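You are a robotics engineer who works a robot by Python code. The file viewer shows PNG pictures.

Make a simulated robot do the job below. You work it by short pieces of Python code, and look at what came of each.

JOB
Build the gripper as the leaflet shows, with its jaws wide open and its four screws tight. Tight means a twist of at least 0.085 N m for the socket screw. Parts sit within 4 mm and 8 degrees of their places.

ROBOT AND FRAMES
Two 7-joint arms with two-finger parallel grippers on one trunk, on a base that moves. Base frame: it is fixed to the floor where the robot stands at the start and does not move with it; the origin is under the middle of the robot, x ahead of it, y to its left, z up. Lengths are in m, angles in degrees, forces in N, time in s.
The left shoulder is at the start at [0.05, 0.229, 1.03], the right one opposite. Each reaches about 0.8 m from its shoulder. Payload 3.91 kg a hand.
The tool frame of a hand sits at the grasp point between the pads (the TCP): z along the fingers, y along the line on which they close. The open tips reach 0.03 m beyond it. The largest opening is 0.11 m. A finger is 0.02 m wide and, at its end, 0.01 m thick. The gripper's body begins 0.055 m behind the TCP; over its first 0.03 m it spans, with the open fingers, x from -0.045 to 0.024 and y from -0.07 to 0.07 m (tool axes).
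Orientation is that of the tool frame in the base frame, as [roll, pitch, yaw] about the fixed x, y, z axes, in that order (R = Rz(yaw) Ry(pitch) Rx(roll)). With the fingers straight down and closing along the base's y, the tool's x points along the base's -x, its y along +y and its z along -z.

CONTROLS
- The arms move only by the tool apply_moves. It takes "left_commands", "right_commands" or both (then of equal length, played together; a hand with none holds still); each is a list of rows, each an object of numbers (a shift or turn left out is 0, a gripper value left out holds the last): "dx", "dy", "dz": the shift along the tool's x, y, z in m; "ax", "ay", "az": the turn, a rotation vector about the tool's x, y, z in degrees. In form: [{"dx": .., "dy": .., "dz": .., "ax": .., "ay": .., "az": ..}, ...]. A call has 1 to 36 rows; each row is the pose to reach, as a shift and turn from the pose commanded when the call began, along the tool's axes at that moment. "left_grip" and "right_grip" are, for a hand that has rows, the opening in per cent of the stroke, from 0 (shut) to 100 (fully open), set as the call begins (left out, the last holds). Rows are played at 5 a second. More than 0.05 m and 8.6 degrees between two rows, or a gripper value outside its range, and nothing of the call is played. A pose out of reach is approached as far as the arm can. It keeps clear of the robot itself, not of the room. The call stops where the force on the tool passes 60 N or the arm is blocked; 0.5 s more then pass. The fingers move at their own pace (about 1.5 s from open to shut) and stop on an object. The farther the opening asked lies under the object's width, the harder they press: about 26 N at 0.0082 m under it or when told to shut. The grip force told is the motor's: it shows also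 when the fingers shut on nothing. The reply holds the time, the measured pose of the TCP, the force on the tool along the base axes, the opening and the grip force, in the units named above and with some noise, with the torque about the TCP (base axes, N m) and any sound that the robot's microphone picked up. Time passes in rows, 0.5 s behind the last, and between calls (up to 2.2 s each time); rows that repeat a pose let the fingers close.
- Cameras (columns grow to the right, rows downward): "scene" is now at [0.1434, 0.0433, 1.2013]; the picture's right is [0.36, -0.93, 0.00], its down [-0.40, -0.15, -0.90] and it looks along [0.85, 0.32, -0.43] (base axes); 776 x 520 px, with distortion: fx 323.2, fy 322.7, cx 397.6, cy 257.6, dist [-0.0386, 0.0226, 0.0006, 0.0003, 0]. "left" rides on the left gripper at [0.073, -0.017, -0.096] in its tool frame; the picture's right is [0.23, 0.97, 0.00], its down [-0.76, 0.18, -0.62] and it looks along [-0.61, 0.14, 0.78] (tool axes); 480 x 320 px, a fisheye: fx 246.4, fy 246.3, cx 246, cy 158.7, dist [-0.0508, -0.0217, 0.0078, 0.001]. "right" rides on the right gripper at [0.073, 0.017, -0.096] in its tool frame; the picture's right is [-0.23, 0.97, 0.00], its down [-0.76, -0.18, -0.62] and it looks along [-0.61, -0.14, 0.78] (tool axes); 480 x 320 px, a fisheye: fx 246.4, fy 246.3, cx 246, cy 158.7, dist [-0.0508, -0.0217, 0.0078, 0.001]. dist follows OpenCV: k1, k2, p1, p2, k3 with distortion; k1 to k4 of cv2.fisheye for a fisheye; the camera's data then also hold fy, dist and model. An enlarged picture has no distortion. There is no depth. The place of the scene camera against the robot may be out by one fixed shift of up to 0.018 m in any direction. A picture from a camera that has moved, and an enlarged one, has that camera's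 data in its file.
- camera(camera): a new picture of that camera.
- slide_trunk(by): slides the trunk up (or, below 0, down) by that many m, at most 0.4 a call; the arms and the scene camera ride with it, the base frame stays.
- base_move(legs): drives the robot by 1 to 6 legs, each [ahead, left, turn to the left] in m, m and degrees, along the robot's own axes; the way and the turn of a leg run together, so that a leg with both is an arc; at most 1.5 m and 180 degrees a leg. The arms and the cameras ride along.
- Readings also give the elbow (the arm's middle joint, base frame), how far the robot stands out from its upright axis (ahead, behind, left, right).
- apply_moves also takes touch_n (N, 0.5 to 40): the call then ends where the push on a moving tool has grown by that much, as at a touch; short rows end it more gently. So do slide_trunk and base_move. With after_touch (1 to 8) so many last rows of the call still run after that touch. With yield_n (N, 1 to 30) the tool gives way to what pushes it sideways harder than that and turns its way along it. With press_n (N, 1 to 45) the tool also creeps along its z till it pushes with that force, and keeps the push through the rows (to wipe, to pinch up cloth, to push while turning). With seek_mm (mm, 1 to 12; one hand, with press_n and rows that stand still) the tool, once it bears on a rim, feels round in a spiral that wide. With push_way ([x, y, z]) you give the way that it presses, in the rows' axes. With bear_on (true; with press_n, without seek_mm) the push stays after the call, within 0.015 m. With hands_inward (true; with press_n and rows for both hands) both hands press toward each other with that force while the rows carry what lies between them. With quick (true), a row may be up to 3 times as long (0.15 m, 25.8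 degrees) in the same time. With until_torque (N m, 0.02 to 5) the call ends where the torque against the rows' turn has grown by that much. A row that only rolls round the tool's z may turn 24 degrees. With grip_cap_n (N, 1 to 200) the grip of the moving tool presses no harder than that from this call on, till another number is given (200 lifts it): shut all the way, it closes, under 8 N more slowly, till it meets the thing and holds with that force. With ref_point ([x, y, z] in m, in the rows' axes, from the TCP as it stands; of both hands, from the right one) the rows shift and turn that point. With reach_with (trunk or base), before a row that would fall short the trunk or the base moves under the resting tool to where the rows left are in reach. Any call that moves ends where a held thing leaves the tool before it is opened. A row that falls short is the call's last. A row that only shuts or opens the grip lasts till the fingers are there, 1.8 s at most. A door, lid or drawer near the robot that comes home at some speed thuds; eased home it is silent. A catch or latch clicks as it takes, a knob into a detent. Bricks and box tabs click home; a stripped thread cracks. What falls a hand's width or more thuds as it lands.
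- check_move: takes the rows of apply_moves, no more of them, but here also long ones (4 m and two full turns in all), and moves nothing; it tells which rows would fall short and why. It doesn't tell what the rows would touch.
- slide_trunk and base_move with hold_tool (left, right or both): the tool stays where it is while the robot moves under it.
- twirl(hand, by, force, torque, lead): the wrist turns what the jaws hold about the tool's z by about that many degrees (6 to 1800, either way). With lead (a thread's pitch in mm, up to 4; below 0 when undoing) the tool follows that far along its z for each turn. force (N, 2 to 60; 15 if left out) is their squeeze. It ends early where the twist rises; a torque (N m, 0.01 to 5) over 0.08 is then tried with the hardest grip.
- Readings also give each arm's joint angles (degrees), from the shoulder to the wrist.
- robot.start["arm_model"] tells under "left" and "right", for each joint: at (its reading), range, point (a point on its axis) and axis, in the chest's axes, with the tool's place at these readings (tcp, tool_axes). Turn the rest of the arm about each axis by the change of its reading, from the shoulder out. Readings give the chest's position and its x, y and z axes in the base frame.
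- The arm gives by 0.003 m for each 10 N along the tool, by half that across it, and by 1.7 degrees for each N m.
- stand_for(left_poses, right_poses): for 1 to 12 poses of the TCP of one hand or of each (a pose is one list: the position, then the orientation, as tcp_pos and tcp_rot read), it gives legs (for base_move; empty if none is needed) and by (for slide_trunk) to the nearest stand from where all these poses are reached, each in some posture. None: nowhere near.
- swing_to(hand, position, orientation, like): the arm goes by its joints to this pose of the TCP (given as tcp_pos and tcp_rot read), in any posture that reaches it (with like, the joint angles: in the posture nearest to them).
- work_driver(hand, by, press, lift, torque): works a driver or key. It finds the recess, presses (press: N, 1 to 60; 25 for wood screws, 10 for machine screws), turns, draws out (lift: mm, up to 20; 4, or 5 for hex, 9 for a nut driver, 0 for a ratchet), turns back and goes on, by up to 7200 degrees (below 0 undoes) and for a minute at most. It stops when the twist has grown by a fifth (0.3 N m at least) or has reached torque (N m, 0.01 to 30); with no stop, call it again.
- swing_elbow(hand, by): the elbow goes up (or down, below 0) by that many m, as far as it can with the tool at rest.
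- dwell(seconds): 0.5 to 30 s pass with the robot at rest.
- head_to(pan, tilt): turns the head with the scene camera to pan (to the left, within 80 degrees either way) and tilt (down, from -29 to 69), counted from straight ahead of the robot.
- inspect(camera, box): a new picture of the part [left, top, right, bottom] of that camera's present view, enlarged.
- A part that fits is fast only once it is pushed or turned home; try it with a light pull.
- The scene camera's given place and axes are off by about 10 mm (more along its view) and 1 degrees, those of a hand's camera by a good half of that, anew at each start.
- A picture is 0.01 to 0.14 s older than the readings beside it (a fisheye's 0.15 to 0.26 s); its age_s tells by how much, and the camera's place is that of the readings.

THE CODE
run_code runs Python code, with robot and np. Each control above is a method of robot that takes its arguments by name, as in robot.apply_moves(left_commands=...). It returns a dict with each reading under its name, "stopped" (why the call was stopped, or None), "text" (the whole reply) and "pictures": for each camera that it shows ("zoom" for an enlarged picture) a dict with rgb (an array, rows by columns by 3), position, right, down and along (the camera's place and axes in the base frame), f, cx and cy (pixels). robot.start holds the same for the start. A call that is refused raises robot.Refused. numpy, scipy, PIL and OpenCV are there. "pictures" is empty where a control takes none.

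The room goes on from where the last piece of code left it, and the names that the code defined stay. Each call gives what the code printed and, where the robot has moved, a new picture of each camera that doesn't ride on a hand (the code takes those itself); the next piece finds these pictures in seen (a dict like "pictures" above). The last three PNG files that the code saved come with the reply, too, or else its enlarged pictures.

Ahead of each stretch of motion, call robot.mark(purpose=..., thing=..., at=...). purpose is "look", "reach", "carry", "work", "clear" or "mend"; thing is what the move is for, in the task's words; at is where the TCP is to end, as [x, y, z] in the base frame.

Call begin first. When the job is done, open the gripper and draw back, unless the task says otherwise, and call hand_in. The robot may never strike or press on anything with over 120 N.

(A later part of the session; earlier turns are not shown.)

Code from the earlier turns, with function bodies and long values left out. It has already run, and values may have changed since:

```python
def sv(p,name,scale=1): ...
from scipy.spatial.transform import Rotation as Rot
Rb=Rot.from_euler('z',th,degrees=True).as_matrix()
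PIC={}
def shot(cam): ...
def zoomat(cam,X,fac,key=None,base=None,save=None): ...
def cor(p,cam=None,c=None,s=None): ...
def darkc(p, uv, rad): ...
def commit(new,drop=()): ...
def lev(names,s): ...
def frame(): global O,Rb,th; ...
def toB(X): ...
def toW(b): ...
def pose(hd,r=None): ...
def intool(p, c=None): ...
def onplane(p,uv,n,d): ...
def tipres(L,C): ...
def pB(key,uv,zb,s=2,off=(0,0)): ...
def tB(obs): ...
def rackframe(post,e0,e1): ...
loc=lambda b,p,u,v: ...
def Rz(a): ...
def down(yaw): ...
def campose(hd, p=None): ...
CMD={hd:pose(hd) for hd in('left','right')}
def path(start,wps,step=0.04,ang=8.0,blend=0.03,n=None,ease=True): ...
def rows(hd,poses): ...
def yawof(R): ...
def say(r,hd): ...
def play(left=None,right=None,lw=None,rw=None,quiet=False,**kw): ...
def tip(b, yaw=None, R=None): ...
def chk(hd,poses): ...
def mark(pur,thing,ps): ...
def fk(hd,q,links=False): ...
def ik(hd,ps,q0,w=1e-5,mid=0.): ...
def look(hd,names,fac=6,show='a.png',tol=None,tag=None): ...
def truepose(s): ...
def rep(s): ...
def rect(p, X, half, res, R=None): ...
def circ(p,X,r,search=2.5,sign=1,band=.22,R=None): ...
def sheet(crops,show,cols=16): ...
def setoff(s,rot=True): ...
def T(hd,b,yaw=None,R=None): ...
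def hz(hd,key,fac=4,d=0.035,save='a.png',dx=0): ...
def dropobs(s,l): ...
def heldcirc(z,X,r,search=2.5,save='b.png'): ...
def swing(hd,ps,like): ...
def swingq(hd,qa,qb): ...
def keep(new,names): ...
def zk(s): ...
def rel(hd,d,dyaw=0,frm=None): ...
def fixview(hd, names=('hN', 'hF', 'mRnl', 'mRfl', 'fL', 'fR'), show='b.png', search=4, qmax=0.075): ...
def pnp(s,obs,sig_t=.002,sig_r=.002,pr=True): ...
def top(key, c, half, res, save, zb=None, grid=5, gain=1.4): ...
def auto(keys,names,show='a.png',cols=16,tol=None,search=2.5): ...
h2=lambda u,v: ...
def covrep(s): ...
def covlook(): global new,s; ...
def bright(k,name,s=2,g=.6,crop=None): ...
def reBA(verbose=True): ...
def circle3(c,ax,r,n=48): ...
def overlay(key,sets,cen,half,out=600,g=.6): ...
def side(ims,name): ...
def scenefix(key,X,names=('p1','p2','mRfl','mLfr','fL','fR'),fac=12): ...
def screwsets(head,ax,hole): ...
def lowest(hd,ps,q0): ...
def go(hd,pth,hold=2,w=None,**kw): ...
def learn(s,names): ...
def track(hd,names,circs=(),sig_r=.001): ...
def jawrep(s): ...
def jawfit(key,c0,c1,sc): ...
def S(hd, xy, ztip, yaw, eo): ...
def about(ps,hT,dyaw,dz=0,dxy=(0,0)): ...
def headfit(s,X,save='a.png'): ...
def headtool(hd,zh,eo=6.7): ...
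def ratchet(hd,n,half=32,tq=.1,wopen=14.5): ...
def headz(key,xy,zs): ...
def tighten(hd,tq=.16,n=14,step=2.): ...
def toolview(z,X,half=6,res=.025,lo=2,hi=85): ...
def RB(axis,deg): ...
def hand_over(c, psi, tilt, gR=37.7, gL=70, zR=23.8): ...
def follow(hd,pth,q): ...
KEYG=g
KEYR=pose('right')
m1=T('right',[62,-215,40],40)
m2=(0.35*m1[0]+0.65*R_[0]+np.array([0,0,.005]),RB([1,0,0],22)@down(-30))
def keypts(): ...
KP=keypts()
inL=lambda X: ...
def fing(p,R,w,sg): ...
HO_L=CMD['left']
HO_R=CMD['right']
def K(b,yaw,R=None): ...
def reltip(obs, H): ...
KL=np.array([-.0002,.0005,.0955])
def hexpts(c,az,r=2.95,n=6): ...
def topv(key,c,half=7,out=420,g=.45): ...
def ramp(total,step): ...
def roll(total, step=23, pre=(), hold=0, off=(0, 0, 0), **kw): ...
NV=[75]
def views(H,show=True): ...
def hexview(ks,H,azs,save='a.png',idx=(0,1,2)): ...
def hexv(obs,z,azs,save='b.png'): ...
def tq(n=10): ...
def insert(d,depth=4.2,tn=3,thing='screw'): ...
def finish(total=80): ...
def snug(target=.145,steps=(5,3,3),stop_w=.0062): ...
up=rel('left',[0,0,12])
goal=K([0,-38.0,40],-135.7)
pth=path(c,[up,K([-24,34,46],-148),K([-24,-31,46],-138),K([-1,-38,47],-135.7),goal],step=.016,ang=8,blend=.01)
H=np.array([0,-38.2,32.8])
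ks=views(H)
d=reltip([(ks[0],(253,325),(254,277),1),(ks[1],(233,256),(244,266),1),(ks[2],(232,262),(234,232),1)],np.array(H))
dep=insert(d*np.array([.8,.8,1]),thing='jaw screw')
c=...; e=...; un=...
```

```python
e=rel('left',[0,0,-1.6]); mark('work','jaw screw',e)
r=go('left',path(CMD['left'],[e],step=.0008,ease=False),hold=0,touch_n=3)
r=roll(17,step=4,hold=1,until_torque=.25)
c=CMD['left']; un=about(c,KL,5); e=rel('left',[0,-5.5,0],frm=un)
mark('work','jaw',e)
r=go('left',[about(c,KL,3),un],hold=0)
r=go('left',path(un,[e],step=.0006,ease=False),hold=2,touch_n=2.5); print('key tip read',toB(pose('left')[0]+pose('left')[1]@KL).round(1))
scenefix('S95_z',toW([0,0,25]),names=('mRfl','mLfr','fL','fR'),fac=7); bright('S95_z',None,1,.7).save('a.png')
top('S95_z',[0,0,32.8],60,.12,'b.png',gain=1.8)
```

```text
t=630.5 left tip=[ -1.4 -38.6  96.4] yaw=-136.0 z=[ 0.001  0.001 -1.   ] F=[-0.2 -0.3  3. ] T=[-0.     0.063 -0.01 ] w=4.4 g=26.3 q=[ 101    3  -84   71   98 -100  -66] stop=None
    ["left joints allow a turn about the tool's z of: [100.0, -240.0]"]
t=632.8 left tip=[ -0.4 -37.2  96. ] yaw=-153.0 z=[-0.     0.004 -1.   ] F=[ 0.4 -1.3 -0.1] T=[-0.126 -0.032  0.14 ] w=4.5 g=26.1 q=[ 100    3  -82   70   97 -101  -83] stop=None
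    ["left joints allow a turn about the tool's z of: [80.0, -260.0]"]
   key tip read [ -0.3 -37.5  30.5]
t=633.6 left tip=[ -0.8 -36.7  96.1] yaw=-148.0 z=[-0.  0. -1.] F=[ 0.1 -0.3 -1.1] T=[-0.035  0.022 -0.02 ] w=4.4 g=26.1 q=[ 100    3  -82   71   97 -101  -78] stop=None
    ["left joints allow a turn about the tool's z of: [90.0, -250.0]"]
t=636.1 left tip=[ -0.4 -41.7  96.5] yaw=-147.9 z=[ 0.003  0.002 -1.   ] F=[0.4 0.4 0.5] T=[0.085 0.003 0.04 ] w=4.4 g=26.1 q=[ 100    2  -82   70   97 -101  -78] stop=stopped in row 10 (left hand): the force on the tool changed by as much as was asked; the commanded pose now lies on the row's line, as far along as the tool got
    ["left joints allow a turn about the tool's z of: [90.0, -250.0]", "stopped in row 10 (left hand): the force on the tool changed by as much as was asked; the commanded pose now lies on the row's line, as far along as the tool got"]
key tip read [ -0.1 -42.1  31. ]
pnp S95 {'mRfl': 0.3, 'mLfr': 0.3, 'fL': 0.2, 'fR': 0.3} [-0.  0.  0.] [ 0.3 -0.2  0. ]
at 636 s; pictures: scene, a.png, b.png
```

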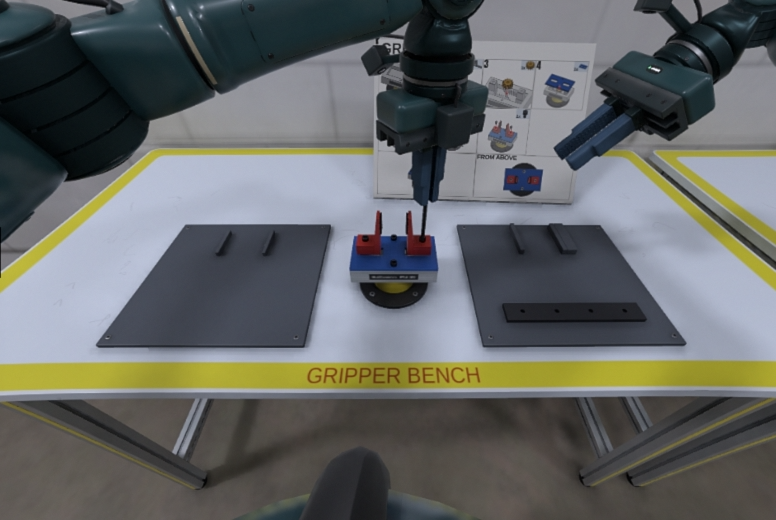

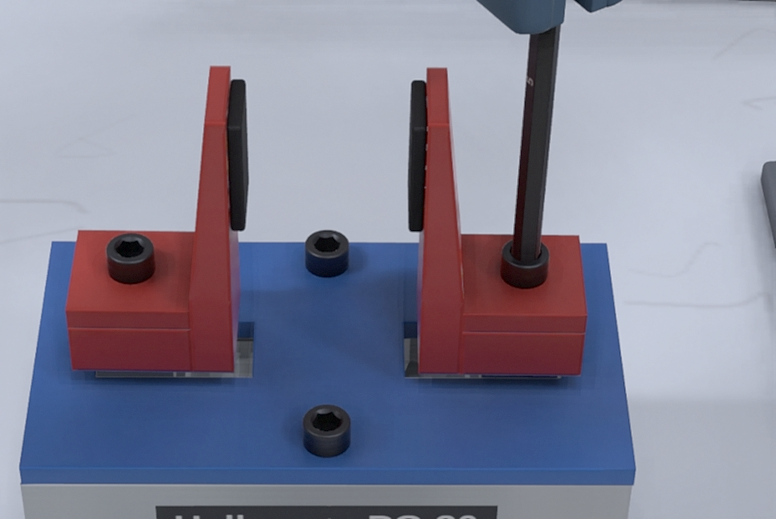

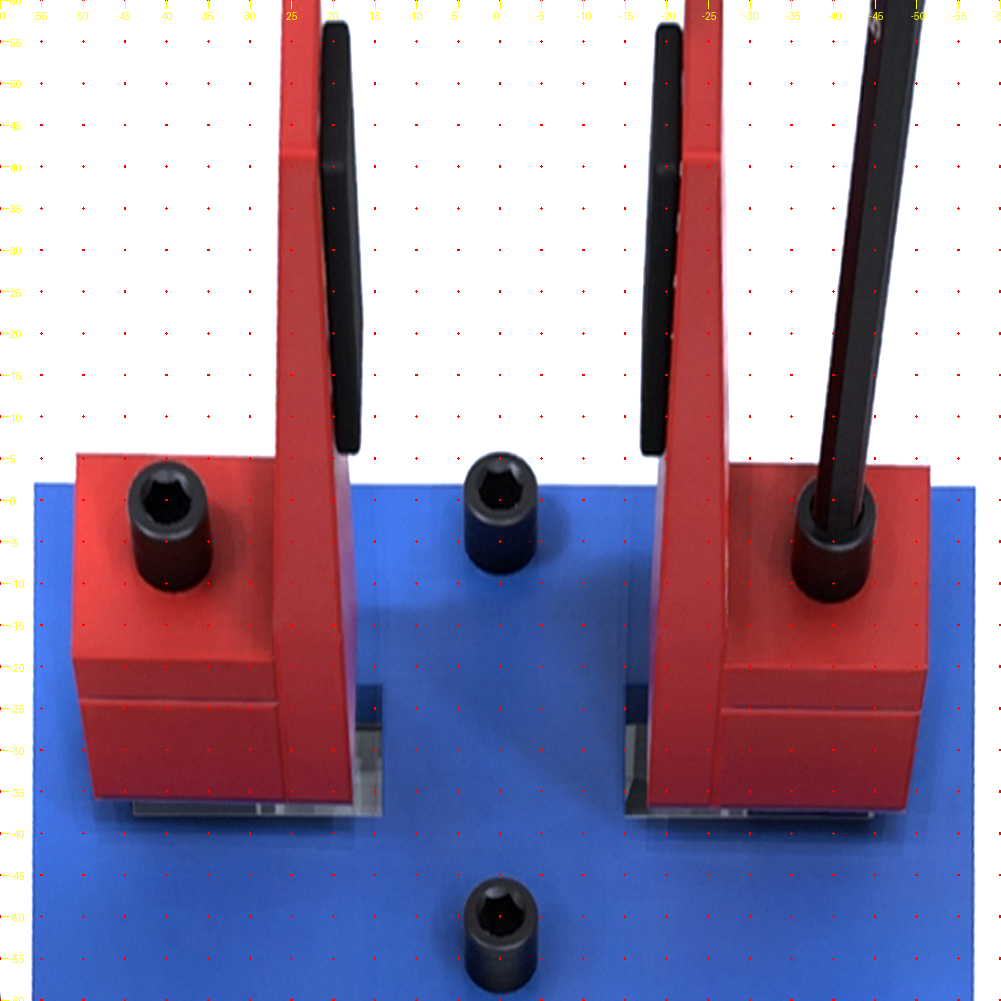

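```python
c=CMD['left']; up=rel('left',[0,0,14])
tl=lambda f,yaw:Rot.from_rotvec(Rb@np.array([np.cos(np.radians(10)),np.sin(np.radians(10)),0])*np.radians(-45*f)).as_matrix()@down(yaw)
print(np.degrees(Rot.from_matrix(tl(1,10).T@HO_L[1]).magnitude()))
pl=[rel('left',[0,0,3])]+path(rel('left',[0,0,3]),[up,K([4,-58,66],0,tl(.15,-95)),K([12,-95,72],0,tl(.55,-40)),HO_L],step=.02,ang=8.2,blend=.01)
Rpre=(HO_R[0]-HO_R[1][:,2]*.028,HO_R[1]); n2=10
pr=[CMD['right']]*(len(pl)-n2+2)+path(CMD['right'],[Rpre],n=n2)
pl+= [pl[-1]]*4; pr+=[pr[-1]]*2
print(len(pl),[toB(p+R@KL).round(0).tolist() for p,R in pl[::2]])
t=robot.check_move(left_commands=rows('left',pl),right_commands=rows('right',pr))['text']; print(t)
if 'every row' in t:
    mark('carry','hex key',HO_L)
    r=play(left=pl,right=pr)
    hz('right','R96',fac=2.2,d=.05,save=None,dx=.01); hz('left','L96',fac=3,d=.06,save=None)
    pl_,Rl_=campose('left',PIC['L96_full']); pr_,Rr_=campose('right',PIC['R96_full'])
    KW=pl_+np.array([[KL[0],KL[1]*z/95,z/1000] for z in np.arange(95.5,20,-3)])@Rl_.T
    print('key tip in right tool',((KW[0]-pr_)@Rr_*1000).round(1),'upper',((KW[-1]-pr_)@Rr_*1000).round(1))
    sets=[(KW,(255,0,0)),(fing(pr_,Rr_,18.5,-1),(0,255,0)),(fing(pr_,Rr_,18.5,1),(255,255,0))]
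    overlay('R96_z',sets,KW[12],50,out=800,g=.7).save('a.png'); overlay('L96_z',sets,KW[12],45,out=800,g=.7).save('b.png')
    scenefix('S96_z',toW([0,0,25]),names=('mRfl','mLfr','fL','fR'),fac=7); top('S96_z',[0,0,32.8],60,.12,'c.png',gain=1.8)
```

```text
7.894232006851126e-15
28 [[-0.0, -42.0, 34.0], [0.0, -45.0, 49.0], [1.0, -49.0, 55.0], [2.0, -54.0, 61.0], [4.0, -59.0, 65.0], [4.0, -70.0, 67.0], [5.0, -80.0, 69.0], [9.0, -90.0, 71.0], [12.0, -99.0, 71.0], [13.0, -110.0, 70.0], [16.0, -121.0, 70.0], [21.0, -128.0, 70.0], [22.0, -130.0, 70.0], [22.0, -130.0, 70.0]]
every row is in reach
t=641.7 left tip=[ 13.7 -85.3 115.5] yaw=9.9 z=[ 0.119 -0.698 -0.706] F=[ 0.1 -0.7 -0.2] T=[ 0.041 -0.003  0.03 ] w=4.4 g=25.8 q=[ 89  23 -77  92  98 -58  79] stop=None
    ["left joints allow a turn about the tool's z of: [250.0, -130.0]", "right joints allow a turn about the tool's z of: [50.0, -300.0]"]
t=641.7 right tip=[  18.3 -118.9  113.9] yaw=-80.0 z=[-0.118  0.702 -0.702] F=[ 0.1  0.2 -0.1] T=[ 0.009 -0.003  0.02 ] w=18.5 g=0.0 q=[ 80  44 -63  84 120 -86 122] stop=None
    ["left joints allow a turn about the tool's z of: [250.0, -130.0]", "right joints allow a turn about the tool's z of: [50.0, -300.0]"]
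key tip in right tool [-37.8   1.8  52.7] upper [37.2  2.  52.8]
pnp S96 {'mRfl': 0.2, 'mLfr': 0.3, 'fL': 0.2, 'fR': 0.1} [-0.  0.  0.] [ 0.2 -0.2  0.1]
at 642 s; pictures: scene, a.png, b.png, c.png
```

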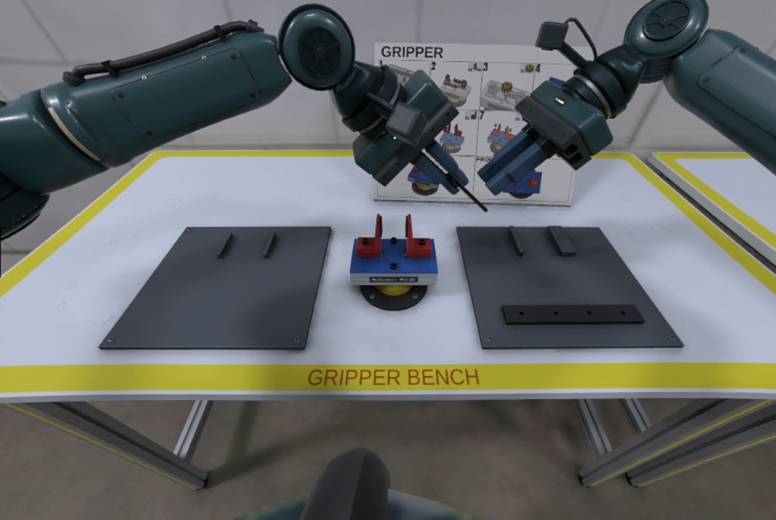

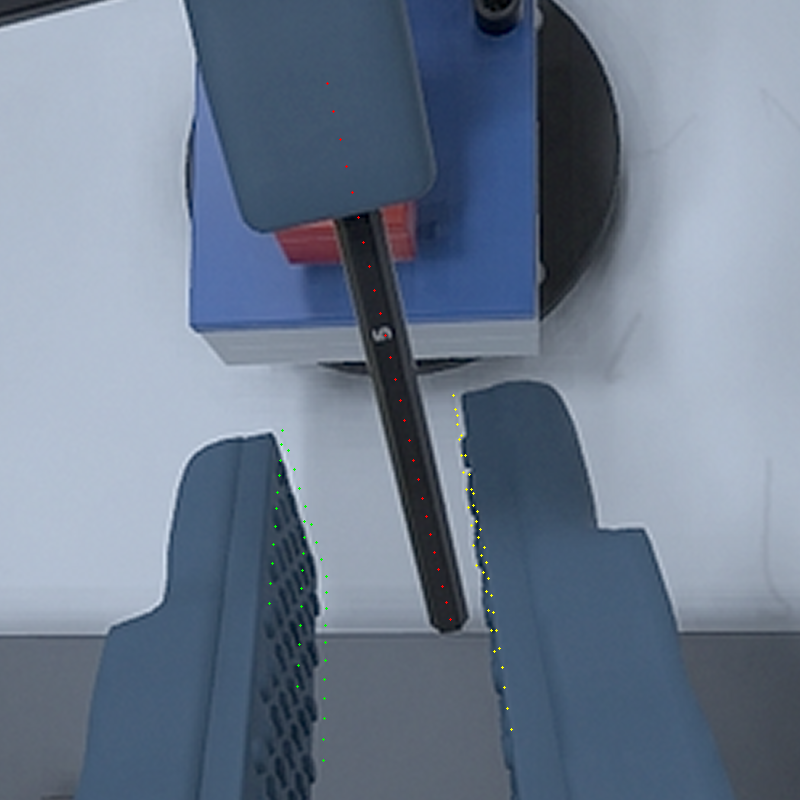

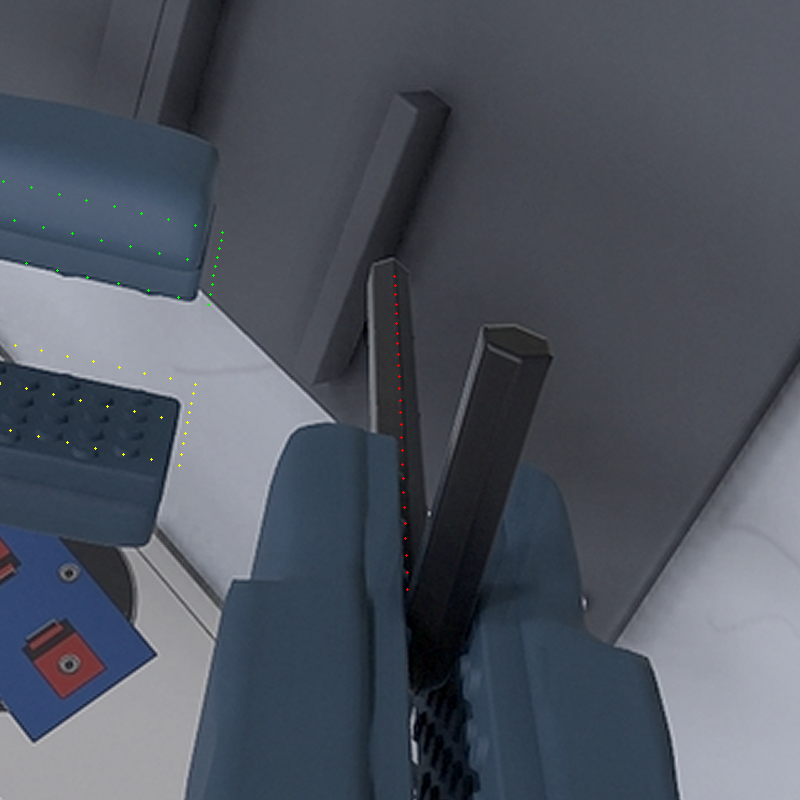

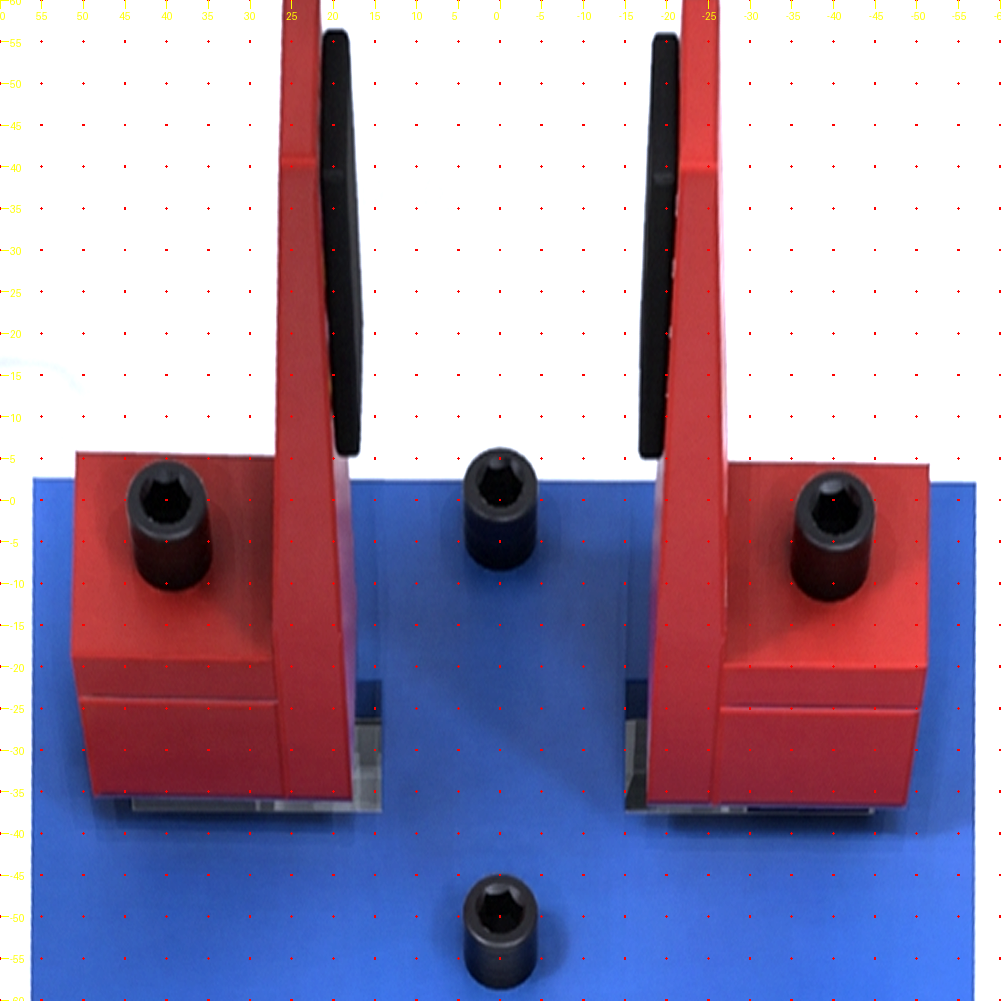

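```python
c=CMD['right']; g=(c[0]+c[1]@np.array([0,1.5,28.7])/1000,c[1])
mark('reach','hex key',g)
r=go('right',path(c,[g],step=.012),hold=1)
r=play(right=[g],rw=0); say(r,'left')
if 0.003<r['right_width']<0.007 and r['right_gripper_force']>20:
    c=CMD['left']; b1=(c[0]-c[1][:,2]*.04,c[1]); park=(c[0]+Rb@np.array([-40,190,85])/1000,c[1])
    mark('clear','hex key',park)
    r=go('left',[c,c]+path(c,[b1,park],step=.04),hold=0,w=24); say(r,'right')
hz('right','R97',fac=1.8,d=.05,save=None,dx=.025); pr_,Rr_=campose('right',PIC['R97_full'])
overlay('R97_z',[(pr_+KP@Rr_.T,(255,0,0))],pr_+Rr_@np.array([40,-10,24.5])/1000,48,out=800,g=.7).save('a.png')
zoomat('scene',toW([15,-105,95]),6,'S97_z'); overlay('S97_z',[(pr_+KP@Rr_.T,(255,0,0))],pr_+Rr_@np.array([10,-5,24.5])/1000,50,out=700,g=.7).save('b.png')
```

```text
t=642.9 right tip=[ 15.2 -98.2  92.9] yaw=-80.0 z=[-0.118  0.702 -0.702] F=[ 0.1 -0.6 -0.6] T=[ 0.032  0.    -0.01 ] w=18.5 g=0.0 q=[ 78  43 -64  86 118 -83 123] stop=None
    ["right joints allow a turn about the tool's z of: [50.0, -300.0]"]
t=643.7 right tip=[ 15.3 -98.3  93. ] yaw=-80.0 z=[-0.118  0.702 -0.702] F=[ 0.1  0.3 -0.7] T=[-0.013 -0.006 -0.02 ] w=4.7 g=25.9 q=[ 78  43 -64  86 118 -83 123] stop=None
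    ["right joints allow a turn about the tool's z of: [50.0, -300.0]"]
t=643.7 left tip=[ 13.6 -85.2 115.5] yaw=9.9 z=[ 0.119 -0.698 -0.706] F=[-0.5 -0.3 -1.3] T=[ 0.006  0.019 -0.05 ] w=4.4 g=25.7 q=[ 89  23 -77  92  98 -58  78] stop=None
    ["right joints allow a turn about the tool's z of: [50.0, -300.0]"]
t=646.4 left tip=[-26.  105.9 200.9] yaw=9.9 z=[ 0.119 -0.698 -0.706] F=[0.3 0.7 0.6] T=[0.035 0.041 0.   ] w=23.3 g=0.0 q=[ 91  51 -62 105 116 -76  68] stop=None
    ["left joints allow a turn about the tool's z of: [240.0, -110.0]"]
t=646.4 right tip=[ 15.2 -98.4  92.9] yaw=-79.9 z=[-0.118  0.701 -0.703] F=[-0.8  0.2  0.7] T=[0.013 0.006 0.03 ] w=4.7 g=26.4 q=[ 78  43 -64  86 118 -83 123] stop=None
    ["left joints allow a turn about the tool's z of: [240.0, -110.0]"]
at 646 s; pictures: scene, a.png, b.png
```

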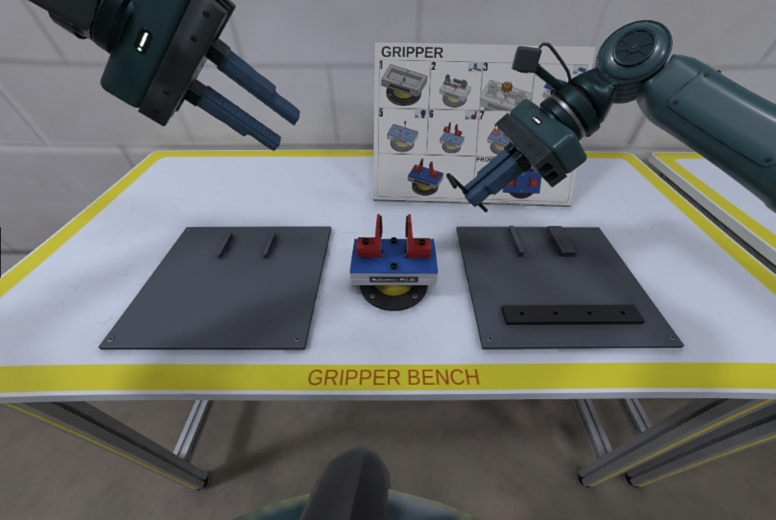

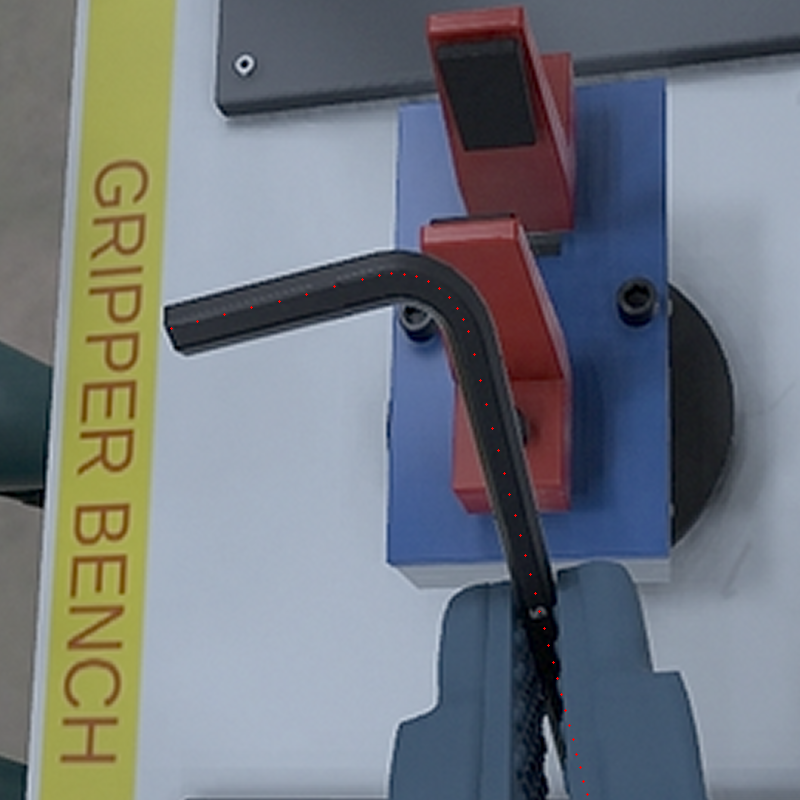

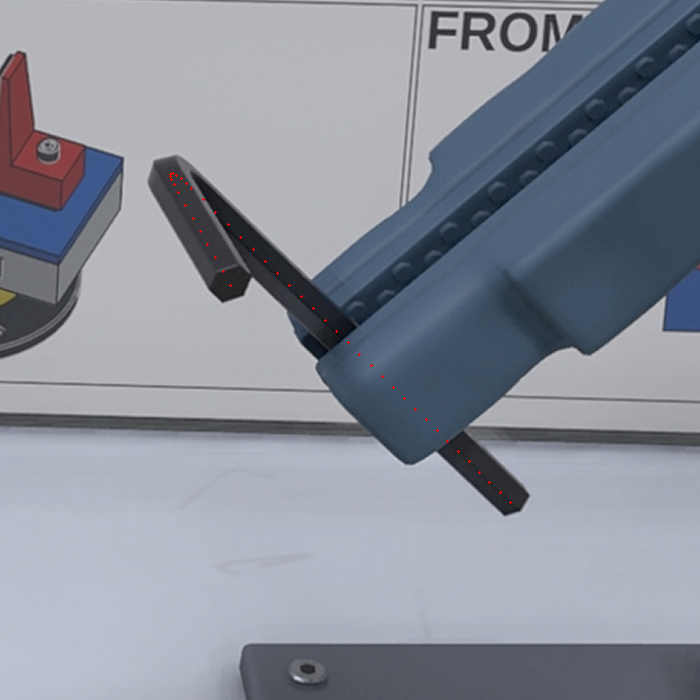

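```python
c=CMD['right']; ab=rel('right',[0,0,7],frm=KEYG); lift=rel('right',[0,0,35],frm=KEYG)
pth=path(c,[m2,m1,lift,ab],step=.03,ang=8.2,blend=.02)
mark('carry','hex key',KEYG)
r=go('right',pth,hold=0)
if r and not r['stopped']:
    e=rel('right',[0,0,-3],frm=KEYG)
    r=go('right',path(ab,[e],step=.0015,ease=False),hold=1,touch_n=2.5)
print('picked at',toB(KEYR[0]+.03*KEYR[1][:,2]).round(1))
hz('right','R98',fac=1.8,d=.05,save=None,dx=.025); bright('R98_z',None,2,.7).save('a.png')
zoomat('scene',toW([75,-255,-35]),7,'S98_z'); bright('S98_z',None,1,.7).save('b.png')
```

```text
t=651.8 right tip=[  75.9 -251.1  -35.8] yaw=89.7 z=[ 0.002  0.012 -1.   ] F=[ 0.2 -0.3  0.6] T=[-0.003  0.022  0.   ] w=4.7 g=26.3 q=[ 82  40 -79  76  83 -93 -55] stop=None
    ["right joints allow a turn about the tool's z of: [230.0, -110.0]"]
t=653.7 right tip=[  75.1 -251.1  -41.9] yaw=89.8 z=[ 0.004  0.007 -1.   ] F=[-1.1  0.1 -0.7] T=[-0.019  0.006  0.   ] w=4.7 g=25.8 q=[ 81  40 -80  76  82 -92 -55] stop=stopped in row 7 (right hand): the force on the tool changed by as much as was asked; the commanded pose now lies on the row's line, as far along as the tool got
    ["right joints allow a turn about the tool's z of: [230.0, -110.0]", "stopped in row 7 (right hand): the force on the tool changed by as much as was asked; the commanded pose now lies on the row's line, as far along as the tool got"]
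picked at [  75.1 -251.8  -42.3]
at 654 s; pictures: scene, a.png, b.png
```

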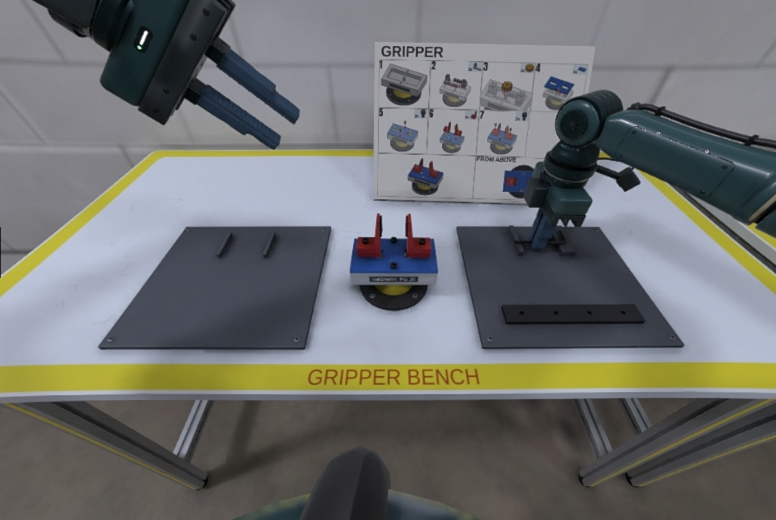

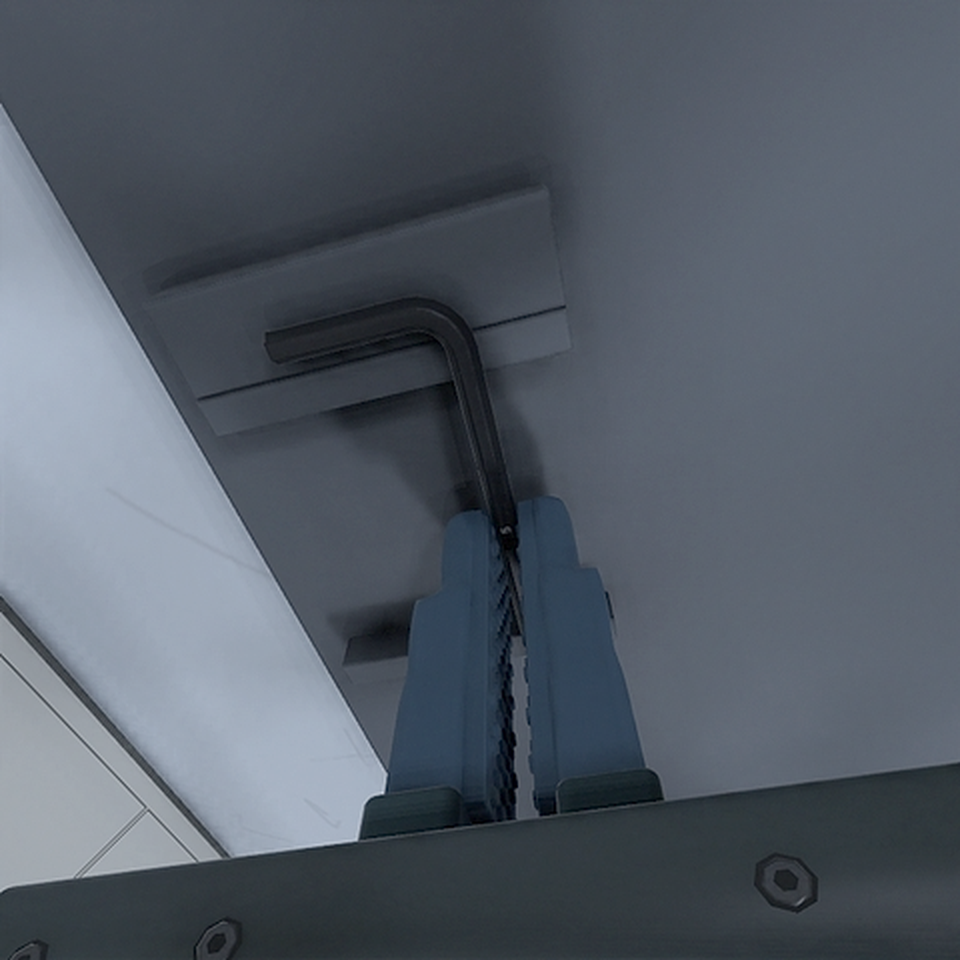

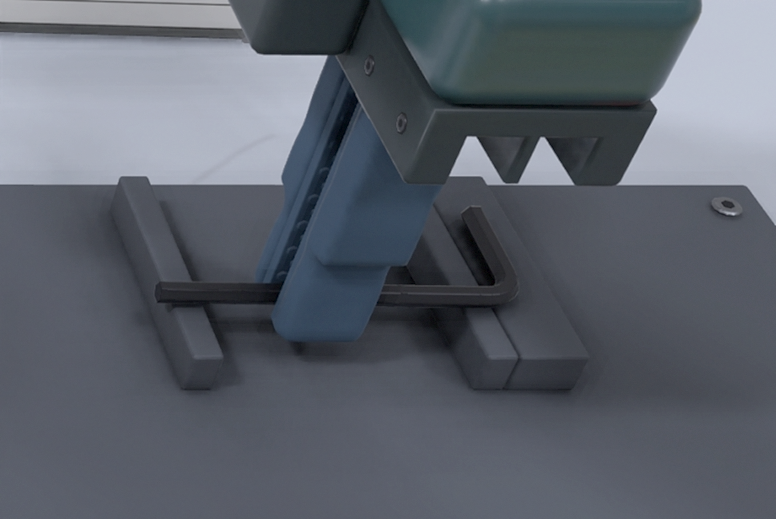

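```python
c=CMD['right']; u1=rel('right',[0,0,40]); park=rel('right',[-70,-10,160])
mark('clear','hex key',park)
r=go('right',[c,c,c]+path(c,[u1,park],step=.04),hold=1,w=30)
scenefix('S99_z',toW([0,0,10]),names=('mRfl','mLfr','fL','fR'),fac=5); bright('S99_z',None,1,.75).save('a.png')
bs=shot('scene'); zoomat('scene',(485,125),3,'S99_leaf',bs); sv(PIC['S99_leaf'],'b.png',2)
zoomat('scene',toW([75,-255,-35]),7,'S99_key',bs)
I=top('S99_z',[0,0,32.8],60,.2,None,gain=1.8); side([bright('S99_key',None,1,.7),I],'c.png')
```

```text
t=656.6 right tip=[   5.6 -261.4  117.5] yaw=89.8 z=[ 0.005  0.007 -1.   ] F=[0.3 0.2 0.3] T=[-0.009  0.003 -0.02 ] w=29.8 g=0.1 q=[ 101   49  -81   91   98 -107  -47] stop=None
    ["right joints allow a turn about the tool's z of: [220.0, -120.0]"]
pnp S99 {'mRfl': 0.3, 'mLfr': 0.2, 'fL': 0.1, 'fR': 0.0} [-0.01 -0.    0.01] [ 0.  -0.2  0.4]
at 657 s; pictures: scene, a.png, b.png, c.png
```

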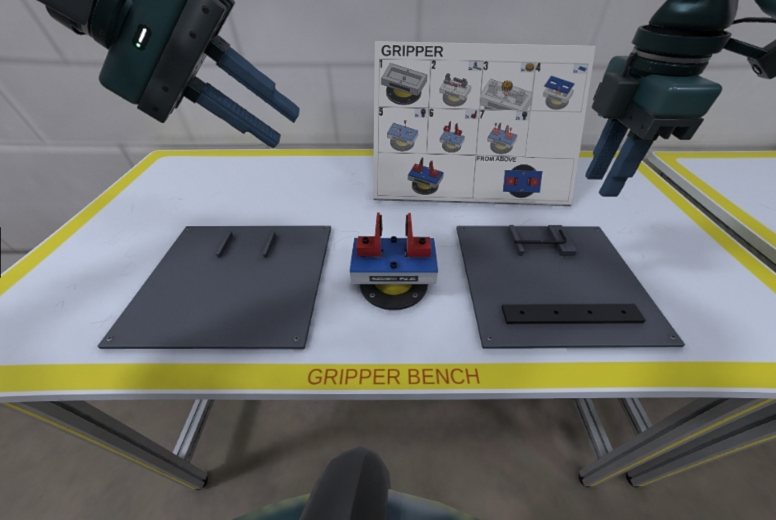

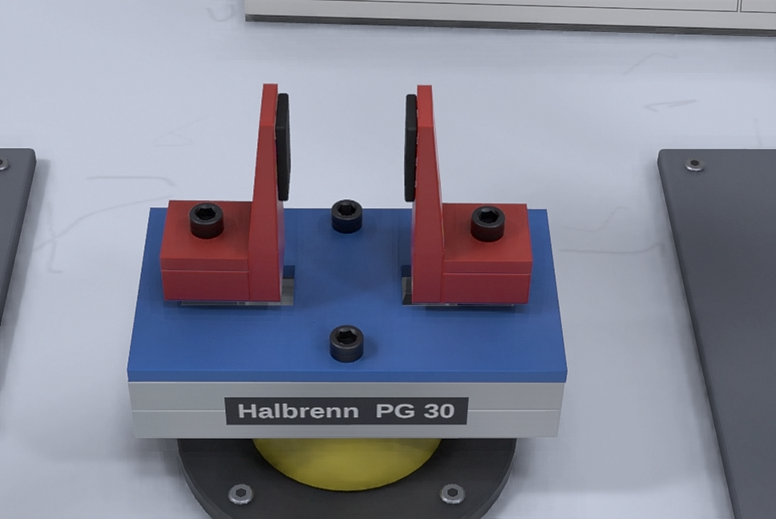

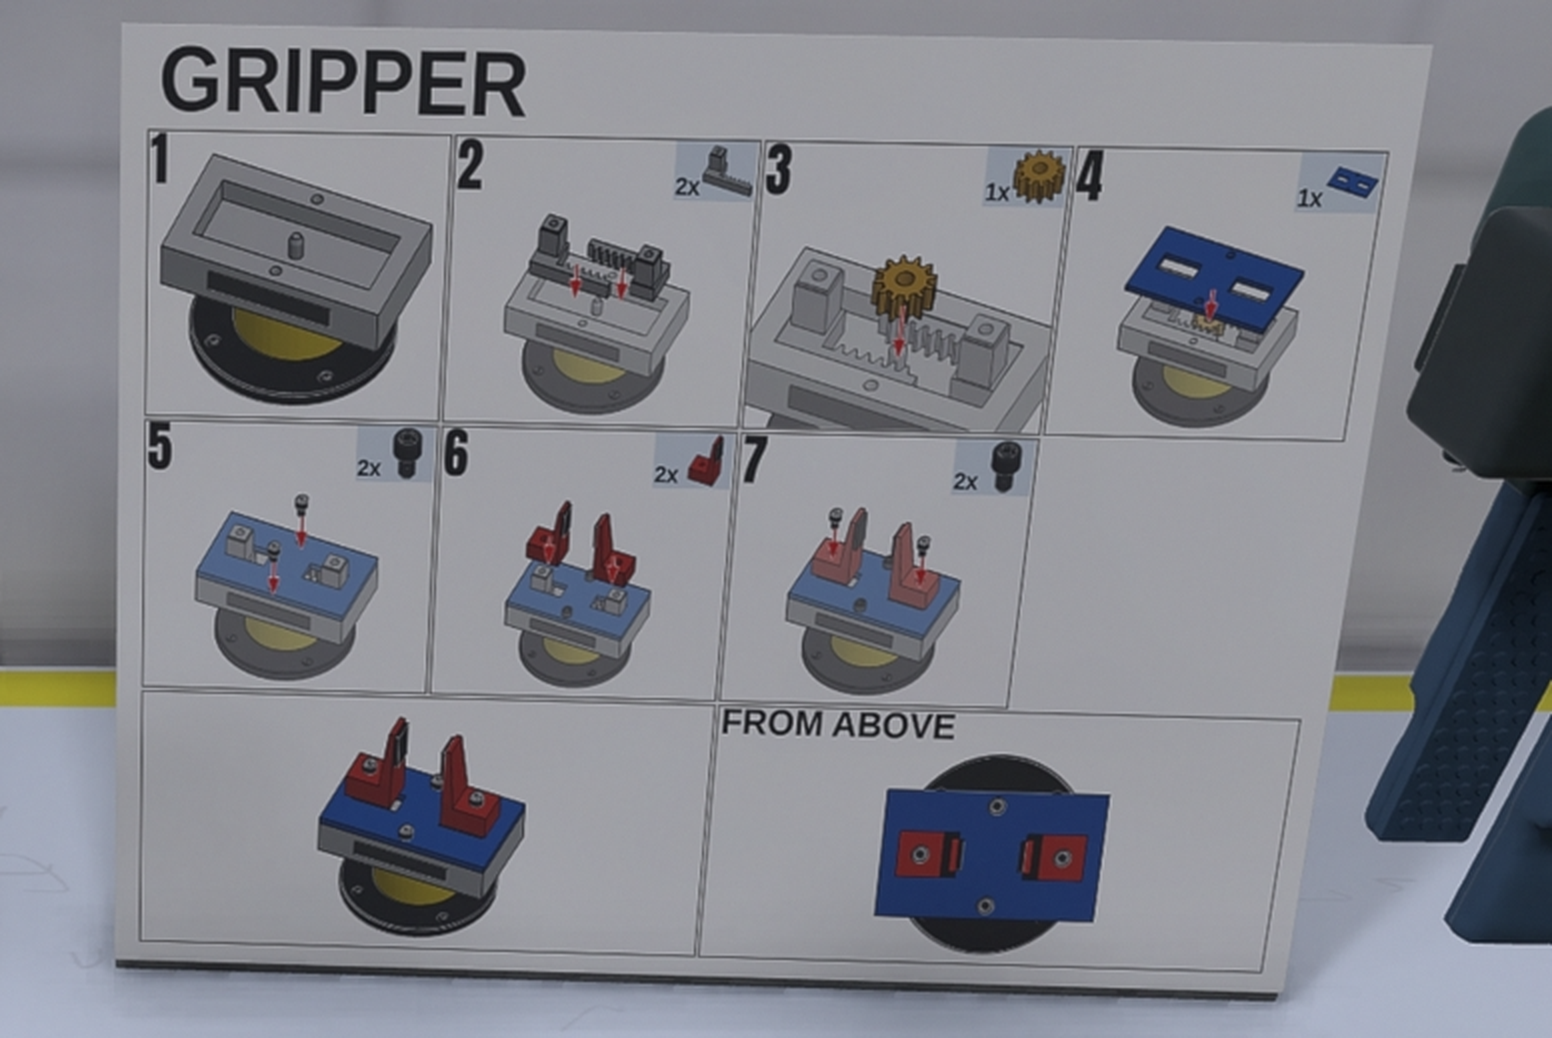

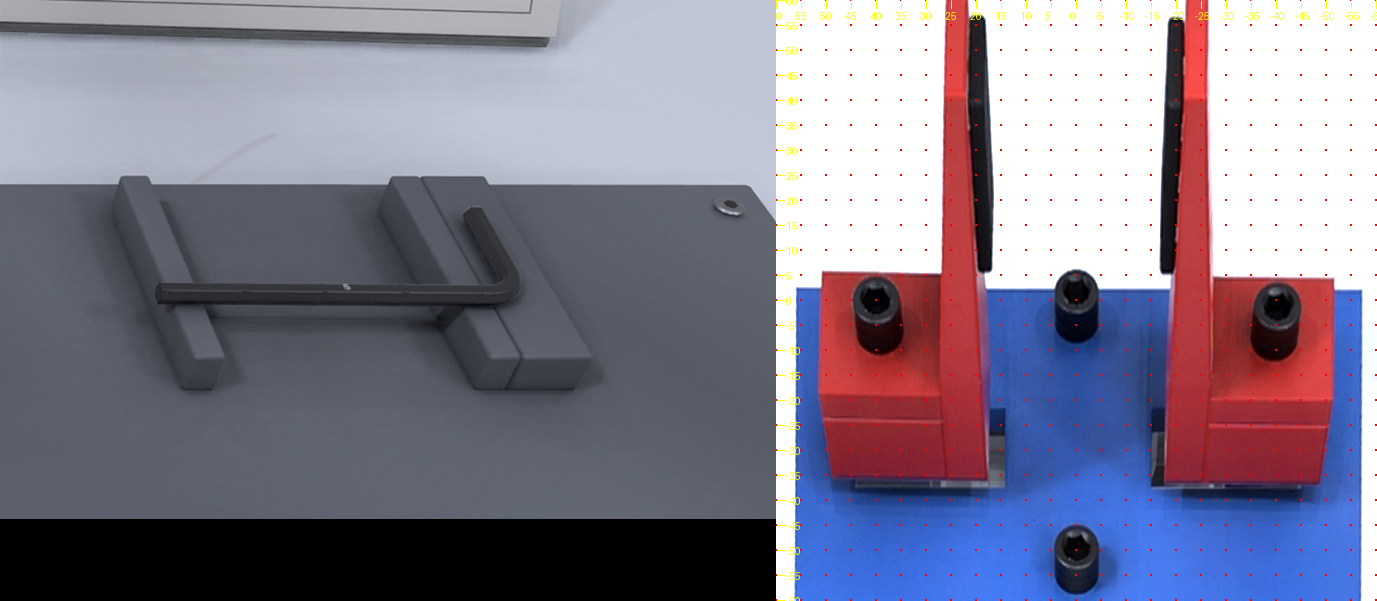

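Request:
hand_in()

```text
Handed in.
```

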